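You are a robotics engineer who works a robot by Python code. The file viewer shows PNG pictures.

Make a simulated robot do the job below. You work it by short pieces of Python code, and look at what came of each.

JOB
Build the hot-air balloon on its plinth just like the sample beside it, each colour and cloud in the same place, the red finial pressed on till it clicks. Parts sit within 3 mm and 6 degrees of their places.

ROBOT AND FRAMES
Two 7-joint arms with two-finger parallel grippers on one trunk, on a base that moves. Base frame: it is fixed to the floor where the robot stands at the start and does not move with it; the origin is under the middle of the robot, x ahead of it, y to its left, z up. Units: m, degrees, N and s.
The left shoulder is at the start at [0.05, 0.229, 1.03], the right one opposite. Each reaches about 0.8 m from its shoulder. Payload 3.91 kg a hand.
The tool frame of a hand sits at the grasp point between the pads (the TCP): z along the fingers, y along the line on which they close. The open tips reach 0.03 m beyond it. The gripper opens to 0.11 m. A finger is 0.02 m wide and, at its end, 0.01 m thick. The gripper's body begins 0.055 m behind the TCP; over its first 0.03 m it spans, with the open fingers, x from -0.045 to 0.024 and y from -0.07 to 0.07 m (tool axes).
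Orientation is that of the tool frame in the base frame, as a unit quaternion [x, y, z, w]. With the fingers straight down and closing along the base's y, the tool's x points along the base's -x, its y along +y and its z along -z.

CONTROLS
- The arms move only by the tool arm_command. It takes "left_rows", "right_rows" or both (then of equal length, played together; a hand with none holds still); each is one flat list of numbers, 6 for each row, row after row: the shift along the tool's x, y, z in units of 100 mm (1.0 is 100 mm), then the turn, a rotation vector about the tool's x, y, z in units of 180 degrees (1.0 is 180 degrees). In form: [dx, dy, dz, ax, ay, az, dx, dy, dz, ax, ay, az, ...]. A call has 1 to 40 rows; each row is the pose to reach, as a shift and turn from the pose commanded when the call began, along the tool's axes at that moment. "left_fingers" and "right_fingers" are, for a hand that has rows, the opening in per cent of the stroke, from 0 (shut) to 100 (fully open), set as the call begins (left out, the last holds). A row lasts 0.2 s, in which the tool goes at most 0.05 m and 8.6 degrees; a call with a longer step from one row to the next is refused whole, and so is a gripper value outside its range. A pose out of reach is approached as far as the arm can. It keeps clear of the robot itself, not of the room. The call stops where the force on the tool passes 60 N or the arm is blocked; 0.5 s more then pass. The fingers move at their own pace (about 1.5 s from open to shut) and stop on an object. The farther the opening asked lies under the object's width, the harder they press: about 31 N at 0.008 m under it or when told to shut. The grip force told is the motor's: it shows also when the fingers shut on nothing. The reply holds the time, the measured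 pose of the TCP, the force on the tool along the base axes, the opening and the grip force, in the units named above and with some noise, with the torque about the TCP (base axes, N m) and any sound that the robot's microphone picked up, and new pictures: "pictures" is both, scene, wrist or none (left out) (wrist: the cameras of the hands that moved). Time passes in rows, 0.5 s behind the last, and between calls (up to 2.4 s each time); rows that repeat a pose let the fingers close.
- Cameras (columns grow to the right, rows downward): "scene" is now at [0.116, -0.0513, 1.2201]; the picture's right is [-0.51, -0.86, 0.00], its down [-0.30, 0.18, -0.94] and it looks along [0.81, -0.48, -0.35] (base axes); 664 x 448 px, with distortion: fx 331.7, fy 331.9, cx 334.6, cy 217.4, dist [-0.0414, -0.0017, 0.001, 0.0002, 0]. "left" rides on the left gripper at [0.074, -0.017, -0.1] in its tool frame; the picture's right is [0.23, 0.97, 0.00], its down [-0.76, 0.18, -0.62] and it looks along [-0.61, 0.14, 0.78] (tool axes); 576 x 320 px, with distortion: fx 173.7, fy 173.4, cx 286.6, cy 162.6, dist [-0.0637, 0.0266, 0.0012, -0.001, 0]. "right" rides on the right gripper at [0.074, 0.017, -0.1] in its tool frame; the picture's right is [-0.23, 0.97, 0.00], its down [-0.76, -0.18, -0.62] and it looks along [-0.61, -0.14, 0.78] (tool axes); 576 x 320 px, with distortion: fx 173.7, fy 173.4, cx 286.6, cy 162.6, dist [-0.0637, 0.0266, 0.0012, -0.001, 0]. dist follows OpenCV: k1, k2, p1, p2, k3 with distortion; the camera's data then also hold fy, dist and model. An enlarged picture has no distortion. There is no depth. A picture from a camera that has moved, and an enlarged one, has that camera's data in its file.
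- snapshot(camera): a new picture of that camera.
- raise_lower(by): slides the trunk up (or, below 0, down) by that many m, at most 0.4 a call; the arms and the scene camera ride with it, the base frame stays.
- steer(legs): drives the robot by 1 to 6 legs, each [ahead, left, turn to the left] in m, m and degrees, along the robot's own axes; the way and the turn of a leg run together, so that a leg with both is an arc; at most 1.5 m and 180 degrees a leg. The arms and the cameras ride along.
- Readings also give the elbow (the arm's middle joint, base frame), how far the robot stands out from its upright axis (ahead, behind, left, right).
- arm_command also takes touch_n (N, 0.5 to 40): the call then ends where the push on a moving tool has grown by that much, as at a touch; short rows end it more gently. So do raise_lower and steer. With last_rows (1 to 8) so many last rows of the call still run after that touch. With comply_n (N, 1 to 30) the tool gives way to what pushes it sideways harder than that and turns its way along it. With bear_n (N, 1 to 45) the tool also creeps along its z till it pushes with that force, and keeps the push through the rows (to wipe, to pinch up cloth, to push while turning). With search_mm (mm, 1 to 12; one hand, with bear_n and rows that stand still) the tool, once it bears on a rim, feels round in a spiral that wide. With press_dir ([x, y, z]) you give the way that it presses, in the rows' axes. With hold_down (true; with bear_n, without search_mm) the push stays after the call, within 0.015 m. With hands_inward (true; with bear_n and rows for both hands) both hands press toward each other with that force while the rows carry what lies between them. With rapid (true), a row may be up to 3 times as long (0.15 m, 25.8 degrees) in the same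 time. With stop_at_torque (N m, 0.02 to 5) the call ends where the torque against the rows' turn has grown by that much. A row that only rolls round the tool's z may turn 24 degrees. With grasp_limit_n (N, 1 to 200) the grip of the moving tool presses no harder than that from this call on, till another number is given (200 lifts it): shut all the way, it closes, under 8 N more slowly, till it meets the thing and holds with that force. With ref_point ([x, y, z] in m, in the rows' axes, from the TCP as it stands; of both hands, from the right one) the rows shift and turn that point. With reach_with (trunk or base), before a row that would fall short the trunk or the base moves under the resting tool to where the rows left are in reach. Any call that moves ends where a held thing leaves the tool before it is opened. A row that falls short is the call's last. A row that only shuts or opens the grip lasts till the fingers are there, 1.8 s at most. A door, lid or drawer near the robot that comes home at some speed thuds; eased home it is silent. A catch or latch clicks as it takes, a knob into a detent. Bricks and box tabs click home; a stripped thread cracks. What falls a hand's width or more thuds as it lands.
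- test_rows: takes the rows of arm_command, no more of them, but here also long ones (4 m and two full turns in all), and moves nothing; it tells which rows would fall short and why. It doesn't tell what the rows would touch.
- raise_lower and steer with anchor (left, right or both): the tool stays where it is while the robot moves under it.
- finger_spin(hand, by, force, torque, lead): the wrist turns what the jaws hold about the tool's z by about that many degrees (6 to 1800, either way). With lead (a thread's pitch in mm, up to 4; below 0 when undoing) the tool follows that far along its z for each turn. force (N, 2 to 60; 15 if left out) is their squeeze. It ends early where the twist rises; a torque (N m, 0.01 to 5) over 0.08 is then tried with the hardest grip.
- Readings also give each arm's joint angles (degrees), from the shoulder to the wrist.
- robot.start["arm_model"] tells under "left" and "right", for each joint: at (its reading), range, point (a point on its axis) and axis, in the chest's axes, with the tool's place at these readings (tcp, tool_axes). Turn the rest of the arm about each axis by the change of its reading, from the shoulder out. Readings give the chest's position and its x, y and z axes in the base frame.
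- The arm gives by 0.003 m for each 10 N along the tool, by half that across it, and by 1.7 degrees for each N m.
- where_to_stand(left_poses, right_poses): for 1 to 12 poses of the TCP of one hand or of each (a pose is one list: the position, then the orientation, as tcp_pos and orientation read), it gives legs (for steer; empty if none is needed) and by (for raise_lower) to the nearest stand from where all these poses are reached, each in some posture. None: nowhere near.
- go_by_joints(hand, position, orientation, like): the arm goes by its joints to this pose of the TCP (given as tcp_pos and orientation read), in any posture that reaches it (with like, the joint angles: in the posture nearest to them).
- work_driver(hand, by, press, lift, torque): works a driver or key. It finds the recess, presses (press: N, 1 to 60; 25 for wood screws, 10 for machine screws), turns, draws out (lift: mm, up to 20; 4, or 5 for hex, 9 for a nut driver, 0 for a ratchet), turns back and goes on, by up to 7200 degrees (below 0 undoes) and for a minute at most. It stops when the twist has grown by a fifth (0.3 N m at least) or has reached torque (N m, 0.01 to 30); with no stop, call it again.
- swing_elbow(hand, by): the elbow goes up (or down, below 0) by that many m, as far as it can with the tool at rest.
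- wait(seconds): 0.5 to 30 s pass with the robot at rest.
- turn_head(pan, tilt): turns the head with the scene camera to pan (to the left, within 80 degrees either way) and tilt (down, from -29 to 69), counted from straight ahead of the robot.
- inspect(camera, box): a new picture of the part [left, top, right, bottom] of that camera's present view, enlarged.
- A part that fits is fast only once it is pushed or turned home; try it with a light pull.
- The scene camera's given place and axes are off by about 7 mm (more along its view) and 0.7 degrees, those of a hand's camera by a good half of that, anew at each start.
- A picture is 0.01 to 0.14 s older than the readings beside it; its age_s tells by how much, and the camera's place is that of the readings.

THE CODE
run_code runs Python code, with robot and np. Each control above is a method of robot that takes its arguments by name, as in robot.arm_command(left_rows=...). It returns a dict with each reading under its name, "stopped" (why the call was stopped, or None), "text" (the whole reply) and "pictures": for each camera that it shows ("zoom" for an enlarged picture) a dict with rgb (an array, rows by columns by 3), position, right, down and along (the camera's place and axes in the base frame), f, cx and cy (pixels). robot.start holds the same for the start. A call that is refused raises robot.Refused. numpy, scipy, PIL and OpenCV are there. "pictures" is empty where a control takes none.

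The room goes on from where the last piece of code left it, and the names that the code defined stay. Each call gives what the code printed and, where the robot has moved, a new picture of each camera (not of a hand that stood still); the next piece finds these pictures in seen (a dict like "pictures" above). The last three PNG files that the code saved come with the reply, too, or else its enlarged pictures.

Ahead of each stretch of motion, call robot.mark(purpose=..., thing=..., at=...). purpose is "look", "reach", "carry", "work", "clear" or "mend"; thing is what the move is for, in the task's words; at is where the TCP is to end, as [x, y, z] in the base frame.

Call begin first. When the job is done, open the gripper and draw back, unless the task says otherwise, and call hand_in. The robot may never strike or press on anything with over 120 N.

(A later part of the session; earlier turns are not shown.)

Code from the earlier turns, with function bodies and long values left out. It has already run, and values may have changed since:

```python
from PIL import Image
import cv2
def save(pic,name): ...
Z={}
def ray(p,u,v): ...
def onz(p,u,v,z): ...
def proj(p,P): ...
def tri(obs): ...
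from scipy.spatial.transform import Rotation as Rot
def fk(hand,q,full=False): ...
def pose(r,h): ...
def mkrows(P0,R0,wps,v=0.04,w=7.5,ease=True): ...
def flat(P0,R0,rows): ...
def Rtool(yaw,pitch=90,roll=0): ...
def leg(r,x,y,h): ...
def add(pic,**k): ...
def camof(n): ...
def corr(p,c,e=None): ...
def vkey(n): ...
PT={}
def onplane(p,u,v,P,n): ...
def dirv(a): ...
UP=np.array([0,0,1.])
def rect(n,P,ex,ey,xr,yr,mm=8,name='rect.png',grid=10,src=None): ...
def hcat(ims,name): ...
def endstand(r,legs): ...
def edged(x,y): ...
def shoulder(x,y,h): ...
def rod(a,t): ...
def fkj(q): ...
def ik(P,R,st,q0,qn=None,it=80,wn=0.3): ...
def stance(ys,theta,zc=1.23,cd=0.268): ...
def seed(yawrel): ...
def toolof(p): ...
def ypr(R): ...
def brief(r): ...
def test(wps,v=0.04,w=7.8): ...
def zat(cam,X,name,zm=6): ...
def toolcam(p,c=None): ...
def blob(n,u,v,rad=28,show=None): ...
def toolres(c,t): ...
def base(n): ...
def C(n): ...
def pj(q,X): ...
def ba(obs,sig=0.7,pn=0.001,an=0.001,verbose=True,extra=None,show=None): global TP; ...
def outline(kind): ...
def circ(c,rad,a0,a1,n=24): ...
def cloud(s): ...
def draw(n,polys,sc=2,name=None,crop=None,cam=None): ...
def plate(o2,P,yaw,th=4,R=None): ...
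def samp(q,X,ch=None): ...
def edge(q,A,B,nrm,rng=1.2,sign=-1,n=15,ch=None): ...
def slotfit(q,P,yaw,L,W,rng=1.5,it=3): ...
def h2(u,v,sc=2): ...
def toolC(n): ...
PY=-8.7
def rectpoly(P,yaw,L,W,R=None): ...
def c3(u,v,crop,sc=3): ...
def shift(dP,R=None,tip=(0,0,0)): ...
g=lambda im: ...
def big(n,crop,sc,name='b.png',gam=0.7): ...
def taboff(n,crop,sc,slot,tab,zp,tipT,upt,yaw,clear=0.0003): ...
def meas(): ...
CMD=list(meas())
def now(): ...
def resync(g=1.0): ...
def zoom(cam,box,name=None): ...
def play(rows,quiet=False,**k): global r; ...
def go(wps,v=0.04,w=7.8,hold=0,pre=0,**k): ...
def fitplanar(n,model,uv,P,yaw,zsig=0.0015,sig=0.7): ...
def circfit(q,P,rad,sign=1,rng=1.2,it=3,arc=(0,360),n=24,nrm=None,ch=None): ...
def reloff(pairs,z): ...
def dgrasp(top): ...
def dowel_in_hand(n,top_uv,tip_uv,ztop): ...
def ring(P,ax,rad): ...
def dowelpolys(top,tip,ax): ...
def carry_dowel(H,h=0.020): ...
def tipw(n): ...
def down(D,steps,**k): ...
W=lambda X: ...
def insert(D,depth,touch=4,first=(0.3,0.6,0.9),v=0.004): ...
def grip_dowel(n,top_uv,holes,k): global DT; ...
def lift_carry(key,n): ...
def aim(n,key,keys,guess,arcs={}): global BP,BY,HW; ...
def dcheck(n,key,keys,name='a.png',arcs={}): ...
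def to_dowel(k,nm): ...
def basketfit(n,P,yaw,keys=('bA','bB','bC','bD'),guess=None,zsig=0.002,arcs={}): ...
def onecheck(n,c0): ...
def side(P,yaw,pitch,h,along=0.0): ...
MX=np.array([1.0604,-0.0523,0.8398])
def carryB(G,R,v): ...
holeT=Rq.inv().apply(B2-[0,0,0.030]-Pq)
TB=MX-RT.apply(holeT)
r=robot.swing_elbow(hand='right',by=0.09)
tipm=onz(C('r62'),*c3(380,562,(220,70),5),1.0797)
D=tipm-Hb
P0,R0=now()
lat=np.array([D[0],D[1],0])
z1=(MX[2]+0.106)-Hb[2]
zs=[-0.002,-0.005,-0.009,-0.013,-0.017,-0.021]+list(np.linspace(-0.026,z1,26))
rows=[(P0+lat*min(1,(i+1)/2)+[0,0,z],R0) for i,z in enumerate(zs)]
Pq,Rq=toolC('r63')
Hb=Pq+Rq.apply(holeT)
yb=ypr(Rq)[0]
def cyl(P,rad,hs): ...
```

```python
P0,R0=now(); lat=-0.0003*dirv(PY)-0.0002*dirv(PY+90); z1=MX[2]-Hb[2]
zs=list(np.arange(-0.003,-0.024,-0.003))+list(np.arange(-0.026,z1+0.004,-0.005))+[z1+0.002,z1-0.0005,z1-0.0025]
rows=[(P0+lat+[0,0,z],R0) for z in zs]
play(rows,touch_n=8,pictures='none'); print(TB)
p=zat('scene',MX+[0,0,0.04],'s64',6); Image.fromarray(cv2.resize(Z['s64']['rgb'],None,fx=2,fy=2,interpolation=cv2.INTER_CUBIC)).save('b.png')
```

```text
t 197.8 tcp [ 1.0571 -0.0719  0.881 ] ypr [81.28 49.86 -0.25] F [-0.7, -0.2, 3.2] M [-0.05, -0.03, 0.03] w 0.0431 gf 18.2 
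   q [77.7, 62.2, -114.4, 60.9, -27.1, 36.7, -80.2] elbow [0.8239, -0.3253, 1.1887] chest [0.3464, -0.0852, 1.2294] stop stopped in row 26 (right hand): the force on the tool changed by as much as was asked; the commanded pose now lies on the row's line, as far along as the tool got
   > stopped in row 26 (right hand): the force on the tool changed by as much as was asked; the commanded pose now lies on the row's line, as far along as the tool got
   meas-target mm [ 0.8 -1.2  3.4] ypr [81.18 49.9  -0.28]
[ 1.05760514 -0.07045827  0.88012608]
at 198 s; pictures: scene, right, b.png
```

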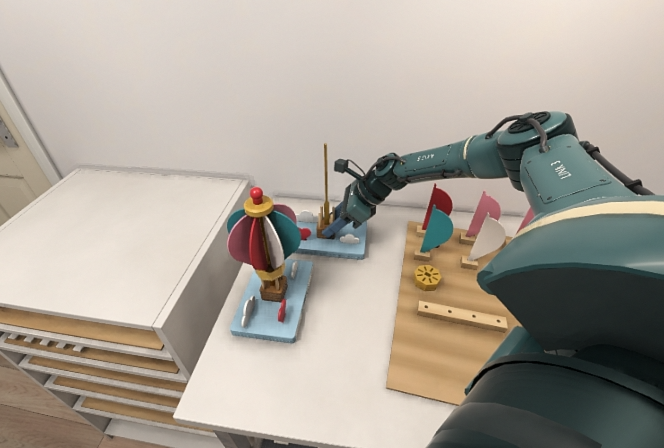

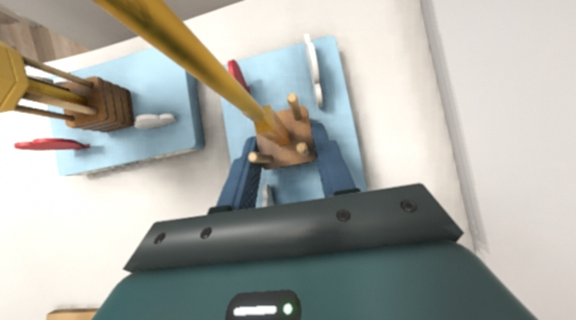

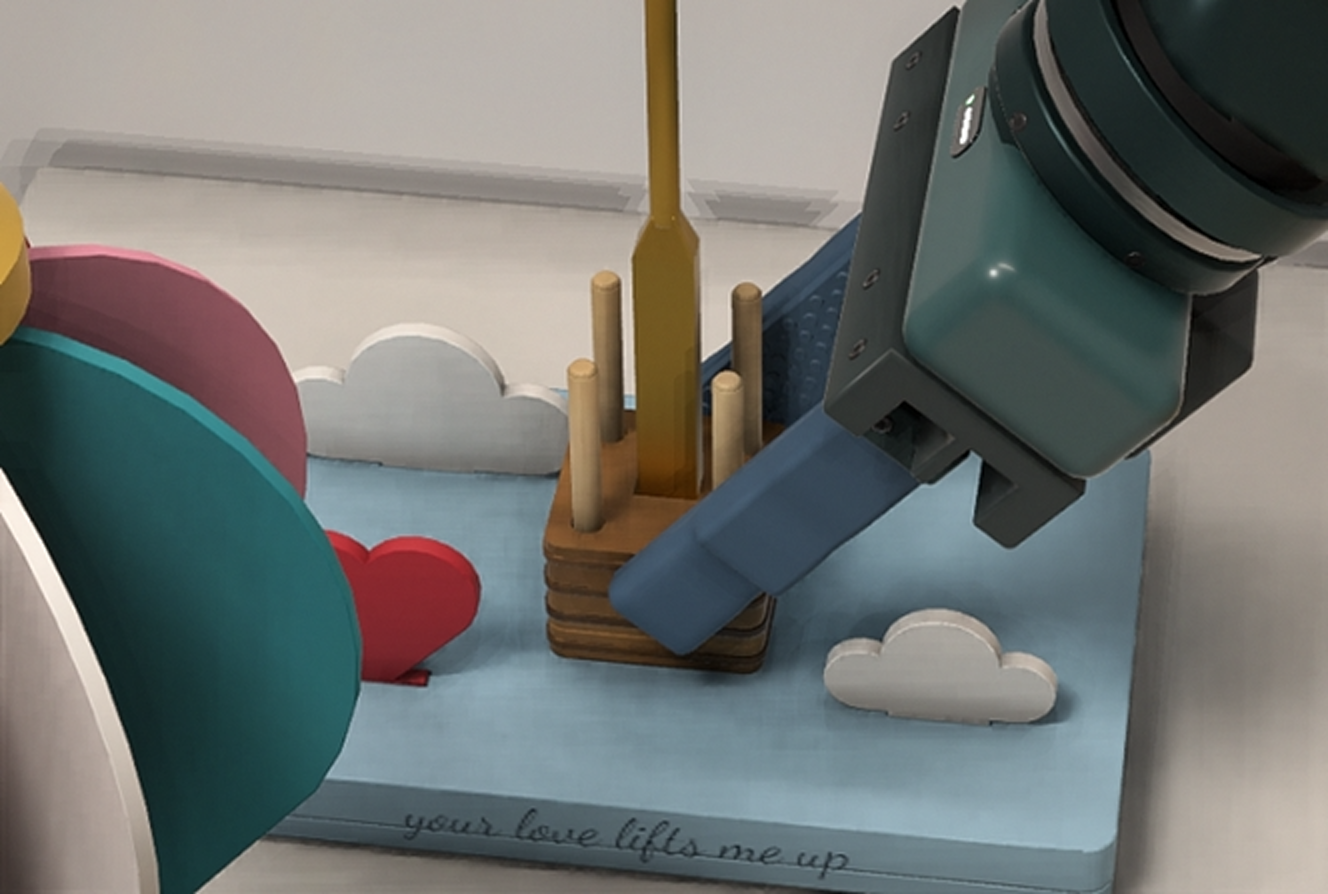

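```python
CP=PT['col'].copy(); CY=49.0
GC,RC_=side(CP-[0,0,0.022],CY,50,0.012); zc_=RC_.apply([0,0,1])
P0,R0=now(); z0=R0.apply([0,0,1])
w1=[(P0-0.065*z0,R0)]
w2=[([1.01,-0.125,0.965],Rtool(78,50)),([0.93,-0.17,0.975],Rtool(68,50)),([0.875,-0.28,0.94],Rtool(52,50)),(GC-0.06*zc_,RC_),(GC-0.04*zc_,RC_)]
assert test(w1+w2+[(GC,RC_)])
robot.mark(purpose="clear", thing="basket", at=[float(x) for x in w1[0][0]])
go(w1,pre=2,v=0.025,right_fingers=51,pictures='none')
robot.mark(purpose="reach", thing="collar", at=[float(x) for x in GC])
go(w2,v=0.035,right_fingers=59,pictures='none')
p=zat('right',CP,'r65',4); Image.fromarray(cv2.resize(p['rgb'],None,fx=2,fy=2,interpolation=cv2.INTER_CUBIC)).save('a.png')
p=zat('scene',MX+[0,0,0.04],'s65',6); Image.fromarray(cv2.resize(p['rgb'],None,fx=2,fy=2,interpolation=cv2.INTER_CUBIC)).save('b.png')
```

```text
13 every row is in reach
t 199.7 tcp [ 1.0508 -0.1113  0.9307] ypr [81.23 49.85 -0.1 ] F [-1.3, 0.1, 0.6] M [0.02, 0.01, 0.01] w 0.0561 gf 0.0 
   q [86.8, 72.5, -116.6, 70.4, -35.5, 40.4, -74.2] elbow [0.8056, -0.3774, 1.2148] chest [0.3468, -0.0852, 1.2295] stop None
   meas-target mm [-0.7  1.2  0.2] ypr [81.18 49.84 -0.25]
t 202.5 tcp [ 0.888  -0.3004  0.8911] ypr [49.33 50.22  0.26] F [-1.1, -0.4, -0.1] M [0.02, 0.0, 0.0] w 0.0651 gf 0.2 
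   q [97.7, 122.7, -132.0, 112.1, -88.3, 21.7, -29.4] elbow [0.5933, -0.5299, 1.1958] chest [0.3469, -0.0852, 1.2295] stop None
   meas-target mm [ 0.3 -0.4  0.7] ypr [49.23 50.26  0.19]
at 203 s; pictures: scene, right, a.png, b.png
```

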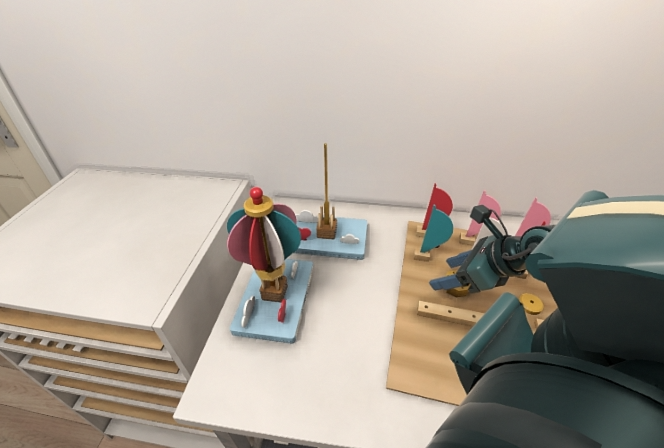

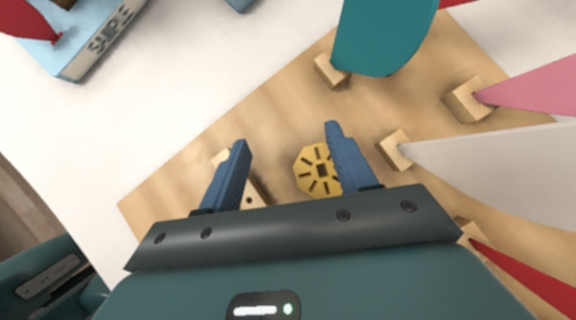

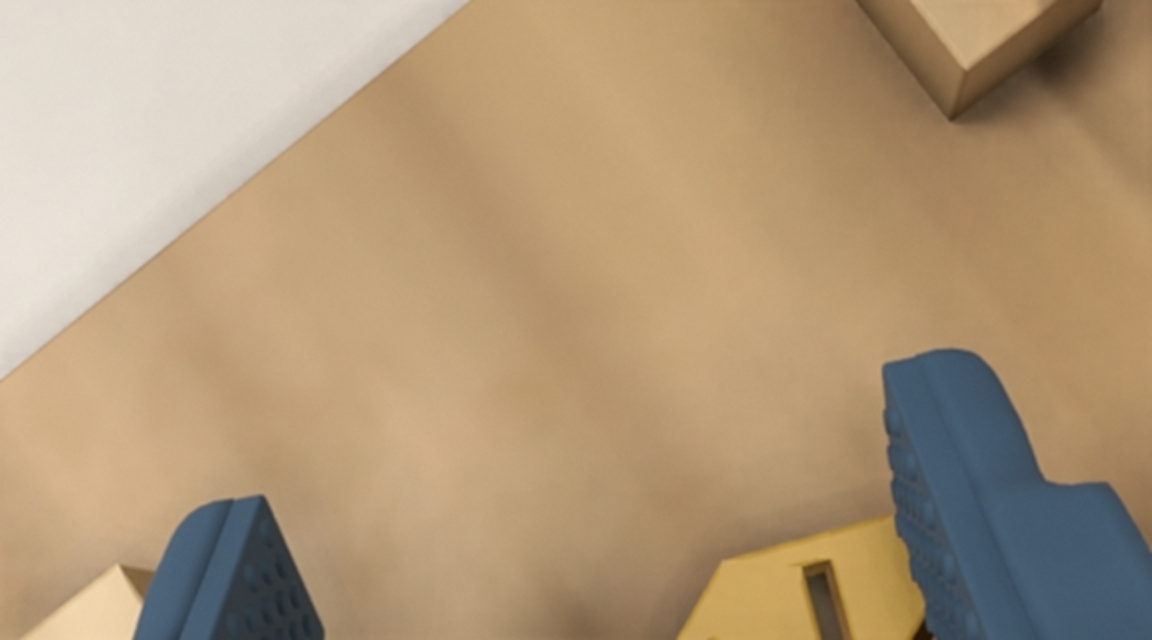

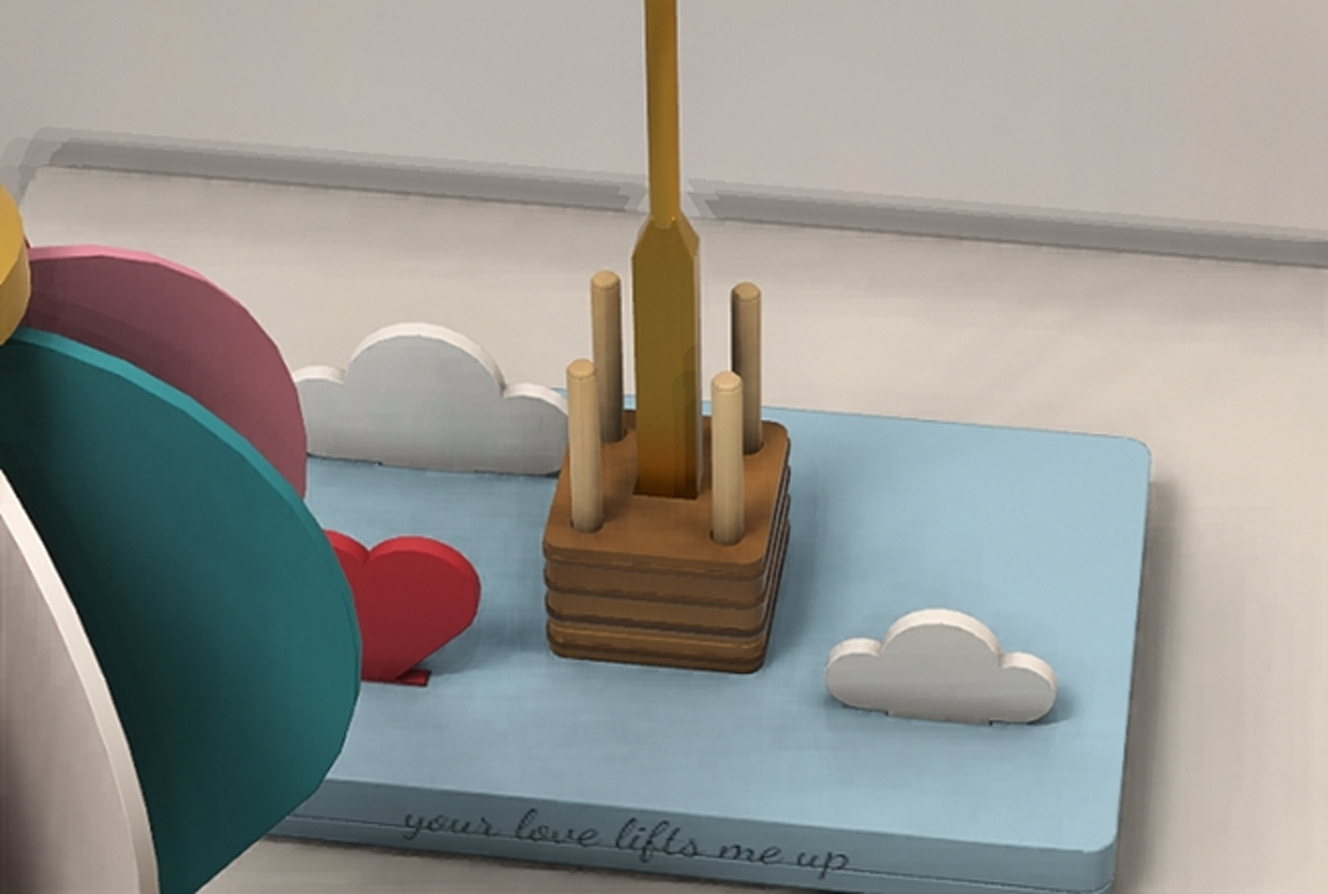

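```python
Z['r65f']=dict(seen['right']); Z['r65f']['tcp']=CMD[0].copy()
print(onz(C('r65f'),321,170,0.848),PT['col'])
c0=onz(C('r65f'),321,170,0.848)
p=zat('right',c0,'r66',4); Image.fromarray(cv2.resize(p['rgb'],None,fx=2,fy=2,interpolation=cv2.INTER_CUBIC)).save('a.png')
p=zoom('scene',[395,175,565,330],'s66'); Image.fromarray(cv2.resize(p['rgb'],None,fx=1.6,fy=1.6,interpolation=cv2.INTER_CUBIC)).save('b.png')
p=zoom('right',[260,0,576,280],'r66b'); Image.fromarray(cv2.resize(p['rgb'],None,fx=2,fy=2,interpolation=cv2.INTER_CUBIC)).save('c.png')
print(r['text'])
```

```text
[ 0.89834623 -0.32605673  0.848     ] [ 0.91670482 -0.26594264  0.84724973]
clock: 202.5
left_tcp_pos: [0.2557, 0.3908, 1.0815]
left_orientation: [-0.348, 0.937, -0.001, 0.0]
left_ft_force: [-0.4, -0.4, 0.0]
left_moment: [0.02, -0.04, -0.01]
left_grip_width: 0.1102
left_finger_force: 0.0
left_joint angles: [103.3, 109.6, -90.8, 134.3, -84.9, 101.5, -154.7]
left_elbow: [-0.0235, 0.2916, 1.2085]
right_tcp_pos: [0.888, -0.3004, 0.8911]
right_orientation: [0.854, 0.393, 0.31, -0.14]
right_ft_force: [-1.1, -0.4, -0.1]
right_moment: [0.02, 0.0, 0.0]
right_grip_width: 0.0651
right_finger_force: 0.2
right_joint angles: [97.7, 122.7, -132.0, 112.1, -88.3, 21.7, -29.4]
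right_elbow: [0.5933, -0.5299, 1.1958]
right joints allow a turn about the tool's z of: [350.0, -140.0]
trunk travel left (down, up): [-0.45, 0.053]
robot x, y, heading: [0.3481, -0.0867, 40.4]
stands out: [0.303, 0.295, 0.586, 0.583]
chest position: [0.3469, -0.0852, 1.2295]
chest axes: [[0.7588, 0.6514, -0.0001], [-0.6514, 0.7588, 0.0001], [0.0001, 0.0, 1.0]]
head pan, tilt: [-41.9, 40.0]
stops so far: 1
at 203 s; pictures: a.png, b.png, c.png
```

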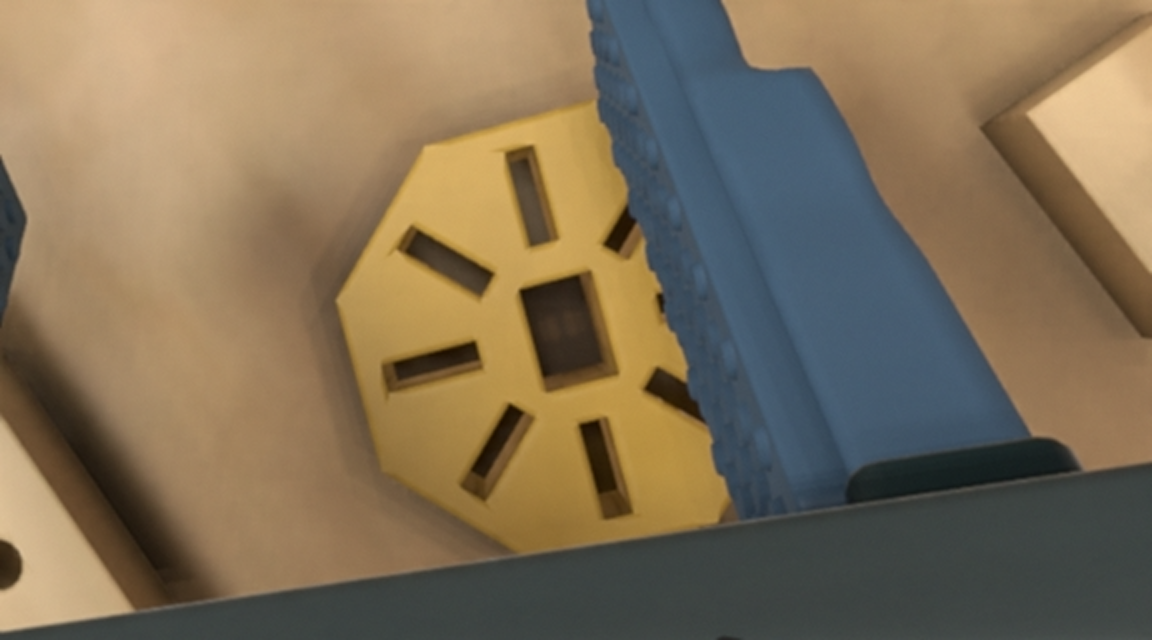

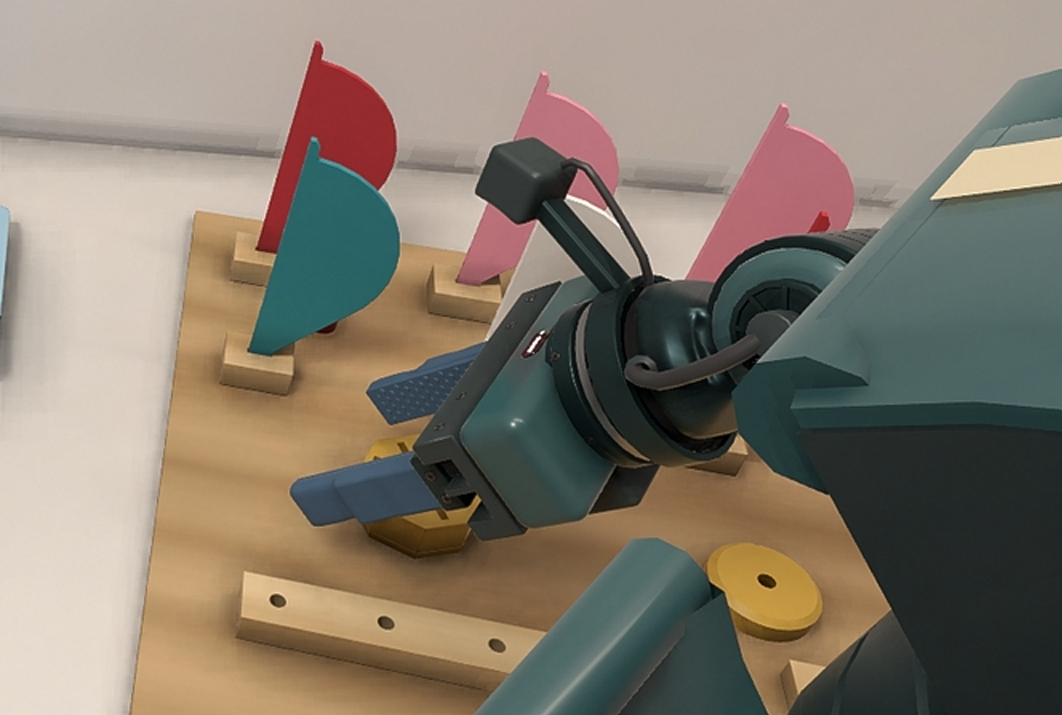

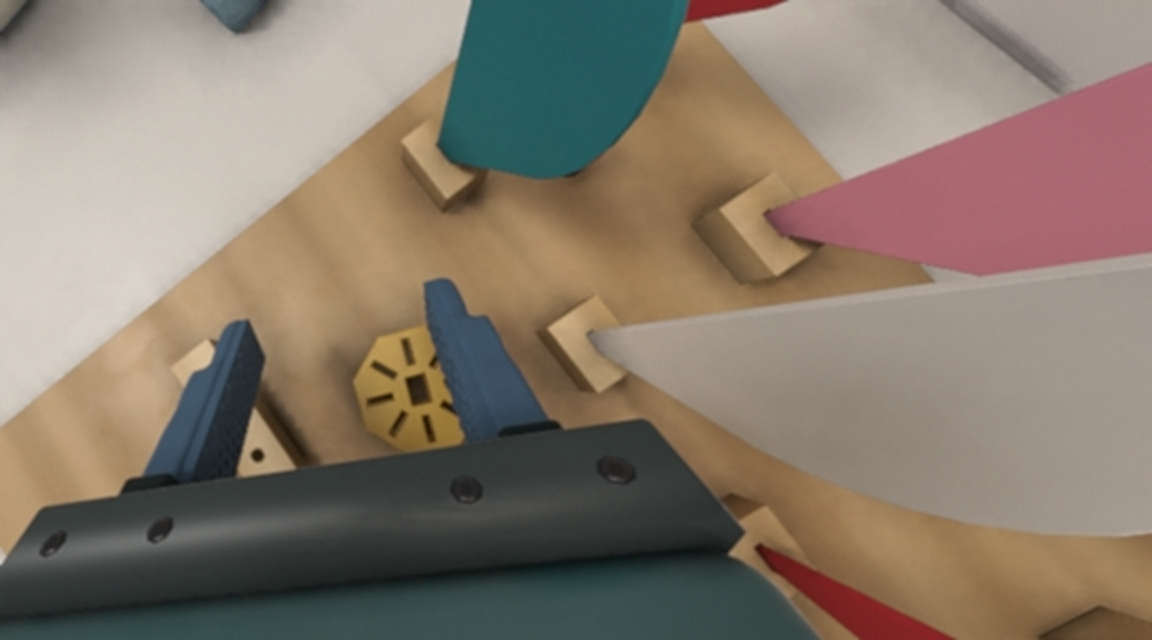

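```python
mod=[(6.3,4.3),(6.3,-4.3),(-6.3,-4.3),(-6.3,4.3),(23,1.8),(23,-1.8),(11,-1.8),(11,1.8),(1.8,23),(1.8,11),(-1.8,11),(-1.8,23),(-11,1.8),(-11,-1.8),(-23,-1.8),(-23,1.8)]
uv=[h2(*x) for x in [(520,290),(591,271),(617,373),(546,391),(505,152),(534,145),(557,240),(530,247),(384,365),(478,340),(482,366),(388,393),(580,422),(607,417),(632,514),(603,519)]]
CP,CY=fitplanar('r66',mod,uv,c0,49,zsig=0.001)
GC,RC_=side(CP-[0,0,0.022],CY,50,0.012); zc_=RC_.apply([0,0,1]); P0,R0=now()
w2=[(P0+[-0.008,-0.015,0.012],R0),(GC-0.055*zc_,RC_),(GC-0.04*zc_,RC_)]
assert test(w2+[(GC,RC_)])
robot.mark(purpose="reach", thing="collar", at=[float(x) for x in GC])
go(w2,v=0.02,pictures='none')
p=zat('right',CP,'r67',4); Image.fromarray(cv2.resize(p['rgb'],None,fx=2,fy=2,interpolation=cv2.INTER_CUBIC)).save('a.png')
```

```text
fit [ 898.72 -327.24  847.5    53.76] res [ 0.1  0.1 -0.8  0.7  0.2  0.   0.8 -0.4 -0.2  0.4 -0.3 -0.3  1.7 -0.1
  0.2  0.4 -1.9 -0.9 -1.4 -0.3  1.2  1.5  0.6 -0.7 -1.7  0.8  0.  -0.8
  0.9 -0.9  0.5  0.5 -0.5]
5 every row is in reach
t 204.7 tcp [ 0.8729 -0.3631  0.8913] ypr [53.86 50.05  0.1 ] F [0.5, -1.4, -0.4] M [0.01, 0.0, 0.04] w 0.0651 gf 0.0 
   q [104.0, 133.6, -129.5, 104.5, -70.2, 36.6, -60.3] elbow [0.539, -0.5301, 1.1705] chest [0.3459, -0.0841, 1.2311] stop None
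   meas-target mm [0.2 0.1 0.2] ypr [5.378e+01 5.002e+01 2.000e-02]
at 205 s; pictures: scene, right, a.png
```

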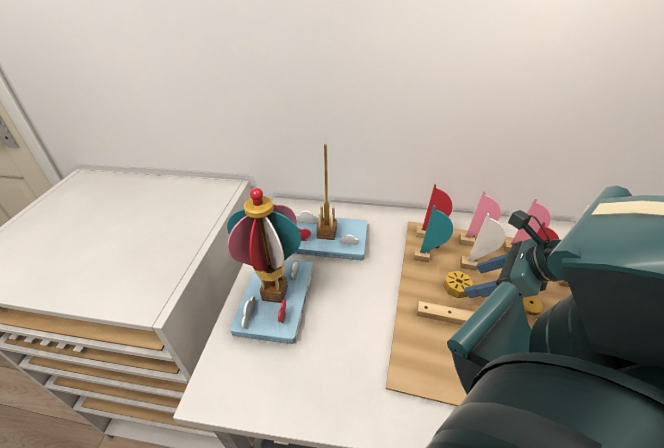

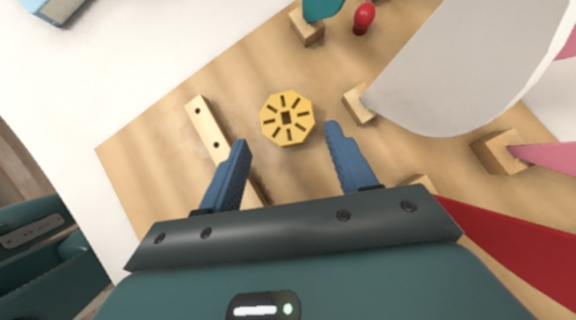

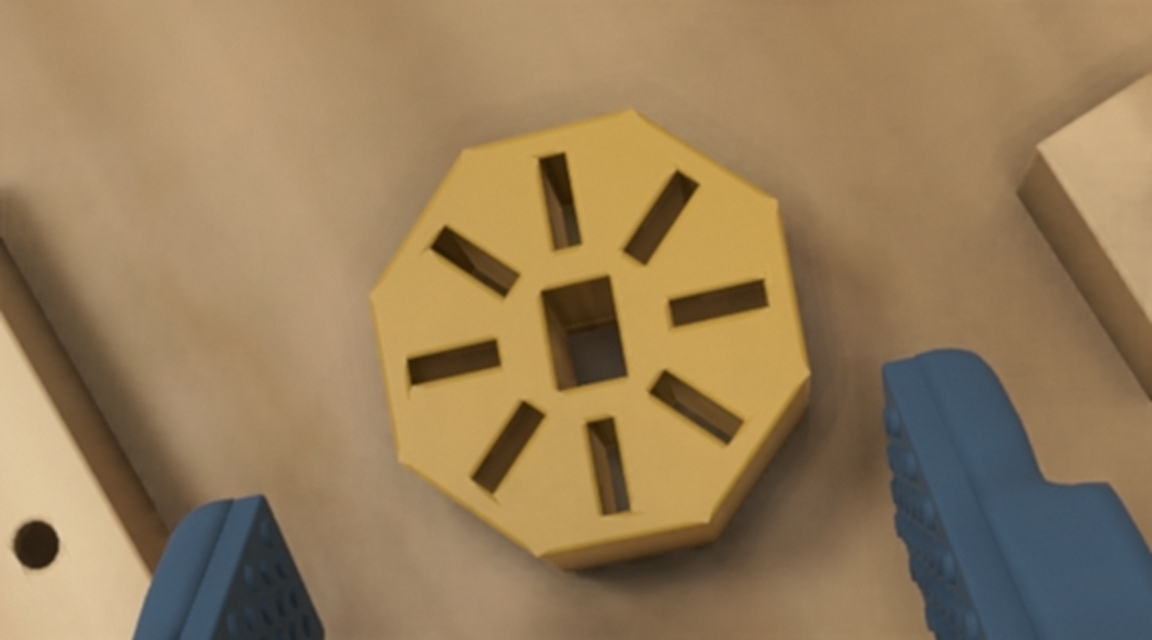

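```python
uv=[];mod=[]
for k in range(8):
    a=CY+45*k; P,yw,L,W=slotfit(C('r67'),CP+0.017*dirv(a),a,12,3.6,rng=0.9); uv.append(pj(C('r67'),P)[0]); mod.append(17*dirv(45*k)[:2]); print(k,round(np.linalg.norm(P-CP)*1000,2),round(yw-a,1),round(L,2),round(W,2))
print(slotfit(C('r67'),CP,CY,12.6,8.6,rng=0.9))
CP,CY=fitplanar('r67',mod,uv,CP,CY,zsig=0.001)
GC,RC_=side(CP-[0,0,0.022],CY,50,0.012)
go([(GC,RC_)],v=0.015,pictures='none')
play([now()]*3,right_fingers=0,grasp_limit_n=20,pictures='none')
p=zat('right',CP,'r68',4); Image.fromarray(cv2.resize(p['rgb'],None,fx=2,fy=2,interpolation=cv2.INTER_CUBIC)).save('a.png')
```

```text
0 16.04 1.2 11.94 2.31
1 16.63 0.3 9.45 3.48
2 16.49 0.3 10.26 3.48
3 16.78 -0.0 11.91 1.5
4 18.0 -9.0 11.97 2.01
5 18.22 0.3 11.13 3.51
6 18.45 0.2 11.91 3.5
7 17.34 -1.5 11.91 1.35
(array([ 0.89841005, -0.32817887,  0.84749545]), np.float64(45.7082979818655), np.float64(13.080000000000005), np.float64(7.250000000000003))
fit [ 898.79 -328.68  849.16   53.76] res [-0.4 -2.9  1.2  2.2 -0.3 -2.2  0.6  2.6  1.6 -1.5 -1.3  1.  -3.3 -1.1
  1.9  1.8  1.7]
t 206.1 tcp [ 0.8867 -0.3449  0.8612] ypr [53.86 50.05  0.1 ] F [-0.2, 0.4, -0.5] M [0.0, -0.02, 0.01] w 0.0651 gf 0.1 
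   q [109.2, 129.1, -137.2, 100.9, -71.4, 32.3, -59.1] elbow [0.5665, -0.5254, 1.1526] chest [0.3469, -0.0856, 1.2289] stop None
   meas-target mm [-0.9 -1.4 -1.4] ypr [5.376e+01 4.999e+01 1.000e-02]
t 207.5 tcp [ 0.8873 -0.3445  0.8606] ypr [53.86 50.05  0.1 ] F [-0.7, -0.4, 0.4] M [0.05, 0.0, -0.03] w 0.0521 gf 17.3 
   q [109.0, 129.2, -137.2, 101.2, -71.5, 32.1, -58.9] elbow [0.5672, -0.5245, 1.1528] chest [0.3468, -0.0856, 1.2289] stop None
   meas-target mm [-0.4 -0.3 -1.2] ypr [ 5.376e+01  5.003e+01 -1.000e-02]
at 208 s; pictures: scene, right, a.png
```

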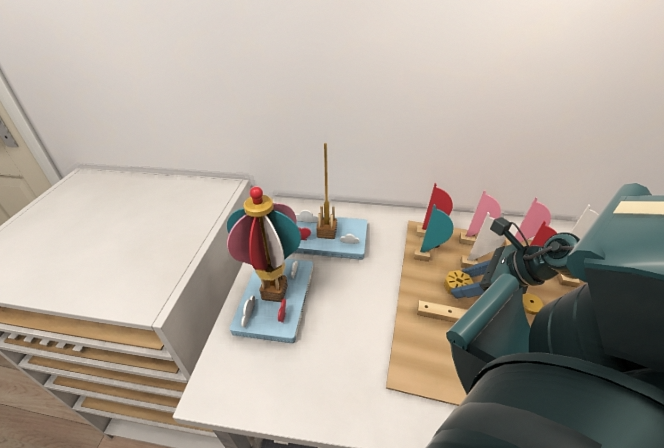

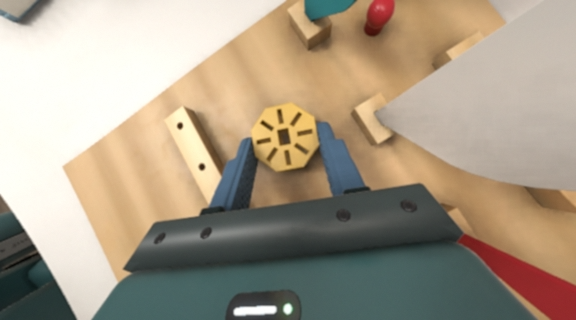

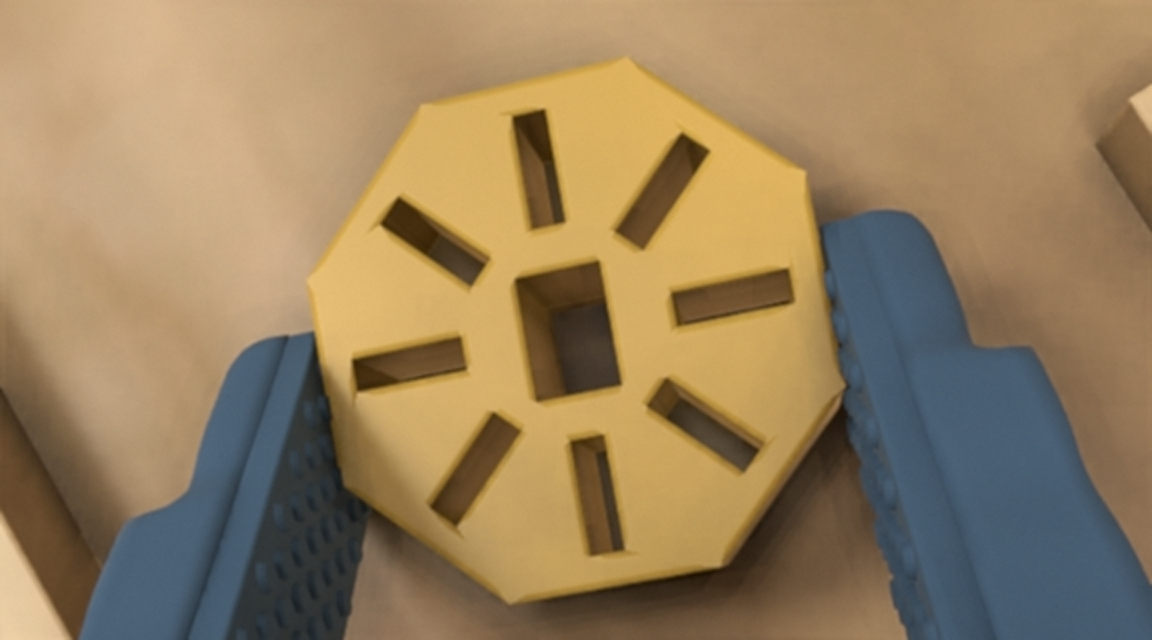

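```python
uv=[h2(*x) for x in [(515,278),(599,260),(620,384),(536,402),(512,115),(546,109),(565,222),(531,229),(671,291),(789,268),(794,301),(677,326),(569,440),(605,434),(624,550),(590,555),(352,358),(461,336),(467,369),(357,392)]]
W_=np.array([onz(C('r68'),*x,0.8478) for x in uv]); cen=W_[4:].mean(0); loc=Rot.from_euler('z',-CY,degrees=True).apply(W_-cen)[:,:2]*1000; print(loc.round(1).tolist())
oc=np.array([onz(C('r68'),*h2(*x),0.8478) for x in [(421,104),(629,57),(806,170),(843,391),(723,567),(510,603),(344,487),(308,280)]]); print(np.linalg.norm(oc-cen,axis=1).mean()*2*np.cos(np.pi/8))
a,b=11,23
mod=[(6.4,4.4),(6.4,-4.4),(-6.4,-4.4),(-6.4,4.4),(b,1.75),(b,-1.75),(a,-1.75),(a,1.75),(1.75,-a),(1.75,-b),(-1.75,-b),(-1.75,-a),(-a,1.75),(-a,-1.75),(-b,-1.75),(-b,1.75),(1.75,b),(1.75,a),(-1.75,a),(-1.75,b)]
C2,Y2=fitplanar('r68',mod,uv,cen,CY,zsig=0.001)
Pq,Rq=toolC('r68'); holeT=Rq.inv().apply(C2-[0,0,0.022]-Pq); RinT=Rq.inv()*Rot.from_euler('z',Y2,degrees=True); print(holeT*1000)
RT=Rot.from_euler('z',PY+90,degrees=True)*RinT.inv(); MX=np.array([1.0598,-0.0525,0.8400]); TB=MX-RT.apply(holeT); print(ypr(RT),TB)
G,R=now()
wb=[(G+[0,0,0.03],R),(G+[0.0,0.03,0.10],R),([0.925,-0.22,1.0],Rtool(66,50)),([1.0,-0.14,1.05],Rtool(77,50)),([1.04,-0.125,1.125],RT),(TB+[0,0,0.262],RT),(TB+[0,0,0.255],RT)]
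assert test(wb+[(TB+[0,0,0.068],RT)])
robot.mark(purpose="carry", thing="collar", at=[float(x) for x in TB+[0,0,0.069]])
go(wb,v=0.035,w=6,pictures='none')
p=zat('right',MX+[0,0,0.26],'r69',6); p=zat('scene',MX+[0,0,0.25],'s69',6)
Pq,Rq=toolC('r69'); Hb=Pq+Rq.apply(holeT); yb=ypr(Rq)[0]
draw('r69',[(rectpoly(Hb+[0,0,0.022],yb,12.8,8.8),(0,255,0)),(rectpoly(Hb,yb,12.8,8.8),(0,255,255)),(ring(np.array([Hb[0],Hb[1],1.0797]),UP,1.5),(255,0,0))],sc=5,crop=(200,70,360,230),name='a.png'); save(Z['s69'],'b.png')
```

```text
[[6.5, 4.4], [6.5, -4.5], [-6.4, -4.3], [-6.5, 4.5], [23.1, 1.7], [22.9, -1.8], [11.0, -1.7], [11.1, 1.9], [1.8, -11.1], [1.7, -23.1], [-1.7, -23.0], [-1.8, -11.1], [-11.0, 1.9], [-11.1, -1.9], [-23.1, -1.7], [-23.0, 1.8], [1.8, 22.9], [1.7, 11.1], [-1.8, 11.0], [-1.8, 23.0]]
0.05273213197685157
fit [ 899.14 -328.18  847.99   53.73] res [ 0.1  0.4 -0.3  0.5  0.6 -0.1  0.6 -1.  -0.1  0.4 -0.8 -0.8  0.3  0.1
  0.9  0.3 -0.4  0.8 -0.3 -0.3  0.6  0.6 -0.3  0.   0.6 -0.1 -1.2 -0.5
  0.1 -0.3  0.4  0.5 -0.7  0.4  0.2 -0.3  0.1 -0.1 -0.2 -0.5  0.2]
[-7.44022771e+00 -8.79352560e-03  3.99677714e+01]
[81.26039591 50.01898913 -0.08525318] [ 1.056825   -0.07225685  0.87540616]
19 every row is in reach
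t 211.1 tcp [ 1.0548 -0.072   1.1308] ypr [80.9  50.13 -0.11] F [0.4, 0.0, -0.4] M [0.03, -0.03, 0.02] w 0.0521 gf 17.6 
   q [102.0, 73.7, -97.7, 75.7, -61.4, 64.0, -43.5] elbow [0.804, -0.3795, 1.2512] chest [0.3466, -0.0865, 1.2332] stop None
   meas-target mm [-1.9 -0.3  0.4] ypr [80.81 50.06 -0.17]
at 211 s; pictures: scene, right, a.png, b.png
```

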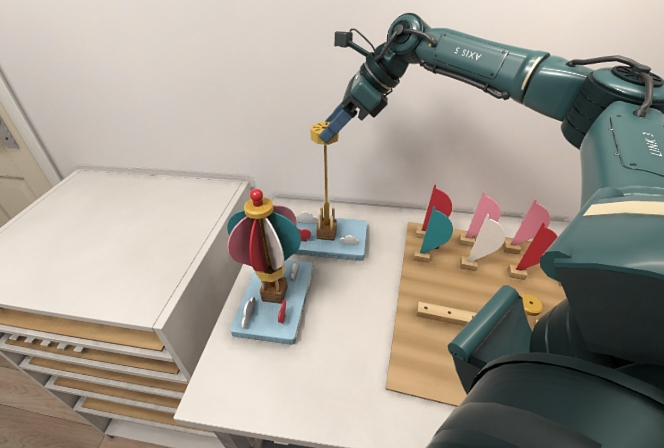

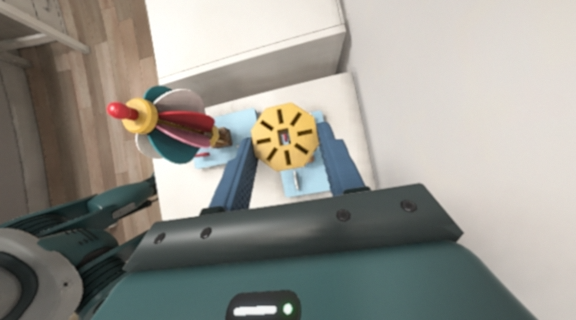

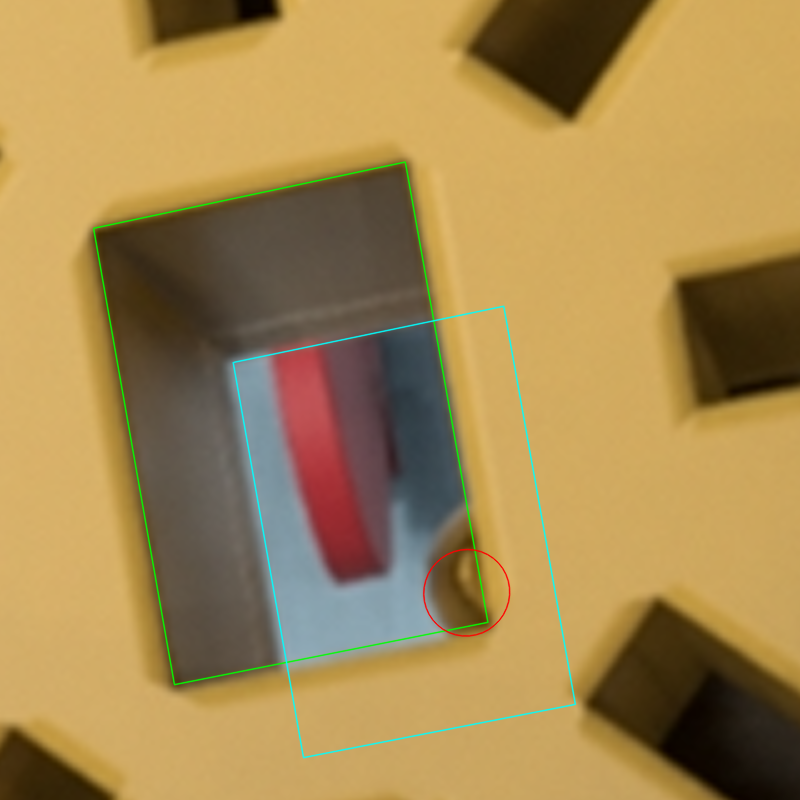

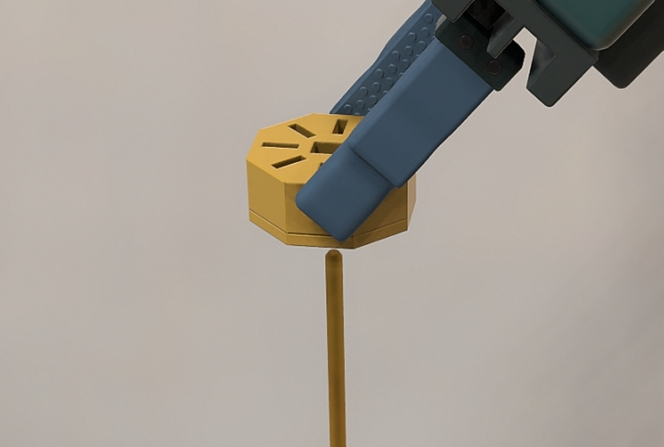

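```python
tipm=onz(C('r69'),*c3(511,578,(200,70),5),1.0797); D=tipm-Hb; print(D*1000)
P0,R0=now(); lat=np.array([D[0],D[1],0])*0.9; z1=(MX[2]+0.103)-Hb[2]; z2=MX[2]+0.0685-Hb[2]; R1=Rot.from_euler('z',0.3,degrees=True)*R0; P1=shift([0,0,0],R1,holeT)[0]
zs=[-0.002,-0.005,-0.009,-0.013,-0.017,-0.021]+list(np.linspace(-0.026,z1,26))
rows=[(P1+lat*min(1,(i+1)/2)+[0,0,z],R1) for i,z in enumerate(zs)]
robot.mark(purpose="work", thing="collar", at=[float(x) for x in TB+[0,0,0.069]])
play(rows,touch_n=4,pictures='none')
if not r['stopped']:
    rows=[(CMD[0]+[0,0,z],CMD[1]) for z in np.arange(-0.003,z2-z1-0.005,-0.003)]
    play(rows,touch_n=8,pictures='none')
print('collar bottom above plinth',(meas()[0]-TB)[2]*1000)
p=zat('scene',MX+[0,0,0.07],'s70',6); Image.fromarray(cv2.resize(Z['s70']['rgb'],None,fx=2,fy=2,interpolation=cv2.INTER_CUBIC)).save('b.png')
```

```text
[  1.62873661  -0.08233803 -15.49493104]
t 217.9 tcp [ 1.0576 -0.071   0.9786] ypr [81.41 50.28 -0.09] F [-0.3, -0.3, 0.0] M [-0.03, 0.0, 0.03] w 0.0521 gf 17.8 
   q [83.4, 70.6, -101.7, 71.6, -50.9, 45.6, -59.3] elbow [0.8128, -0.3654, 1.2146] chest [0.3465, -0.0863, 1.2329] stop None
   meas-target mm [-0.3  0.9 -0.1] ypr [81.35 50.15 -0.19]
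t 220.7 tcp [ 1.058  -0.0702  0.9442] ypr [81.49 49.8  -0.09] F [-4.2, -0.8, 7.5] M [0.12, 0.1, 0.06] w 0.0521 gf 17.7 
   q [79.9, 68.2, -103.7, 68.0, -44.9, 42.5, -65.7] elbow [0.8158, -0.3562, 1.2046] chest [0.3454, -0.085, 1.232] stop None
   meas-target mm [0.9 0.9 4.8] ypr [81.36 49.8  -0.19]
collar bottom above plinth 68.76153354326964
at 221 s; pictures: scene, right, b.png
```

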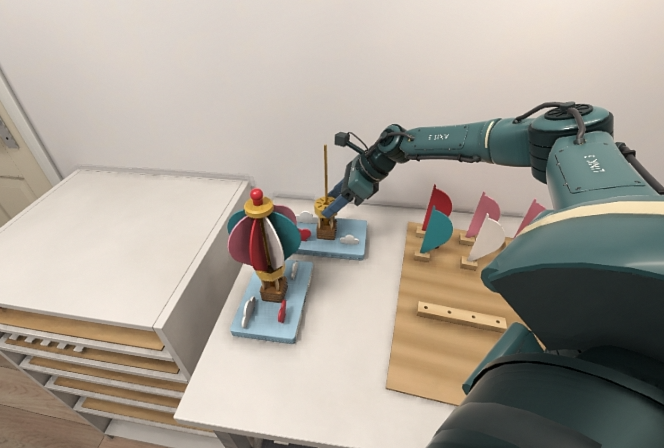

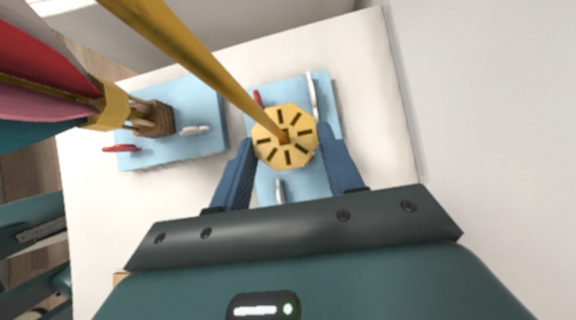

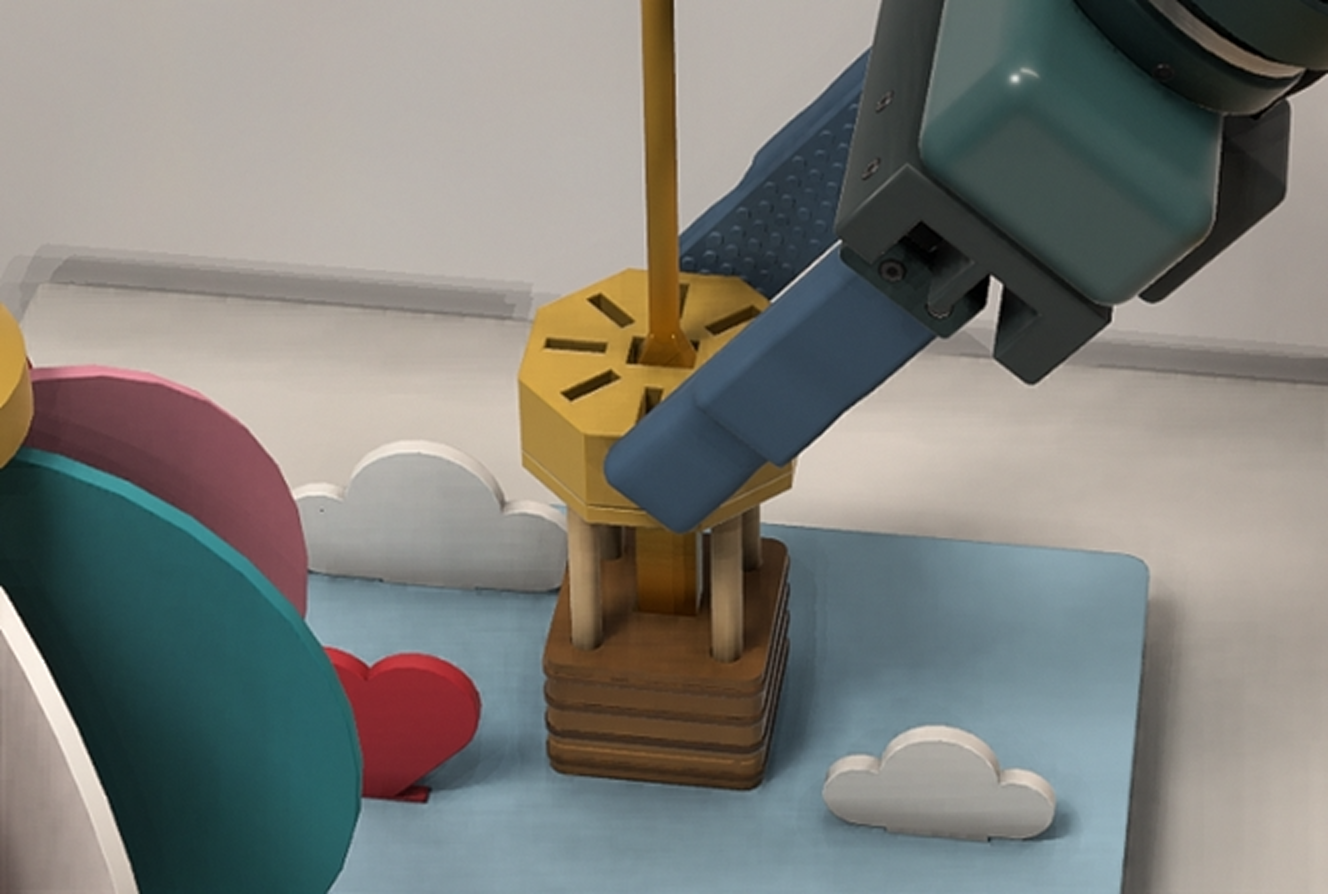

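```python
p=zat('scene',PT['P1f']+[0,-0.02,-0.035],'s71a',6); p=zat('scene',PT['P1f']+[0,-0.02,-0.12],'s71b',6)
p=zoom('scene',[410,178,560,280],'s71c')
print({k:PT[k].round(4).tolist() for k in PT if k[0]=='P'})
O=PT['P1f']*[1,1,0]+[0,0,0.8267]
a=rect('s71a',O,dirv(-105),UP,(-20,60),(70,160),mm=9,name=None,grid=5); b=rect('s71b',O,dirv(-105),UP,(-25,55),(0,90),mm=9,name=None,grid=5); hcat([a,b],'a.png')
Image.fromarray(cv2.resize(Z['s71c']['rgb'],None,fx=2,fy=2,interpolation=cv2.INTER_CUBIC)).save('b.png')
```

```text
{'P1b': [1.0652, -0.2933, 0.9787], 'P1f': [0.9896, -0.2733, 0.9773], 'P2b': [1.0367, -0.3946, 0.9786], 'P2f': [0.9599, -0.3735, 0.9788], 'P3b': [1.0087, -0.4952, 0.979], 'P3f': [0.9333, -0.4753, 0.978], 'P4b': [0.9855, -0.5993, 0.9773], 'P4f': [0.9046, -0.5754, 0.979]}
at 221 s; pictures: a.png, b.png
```

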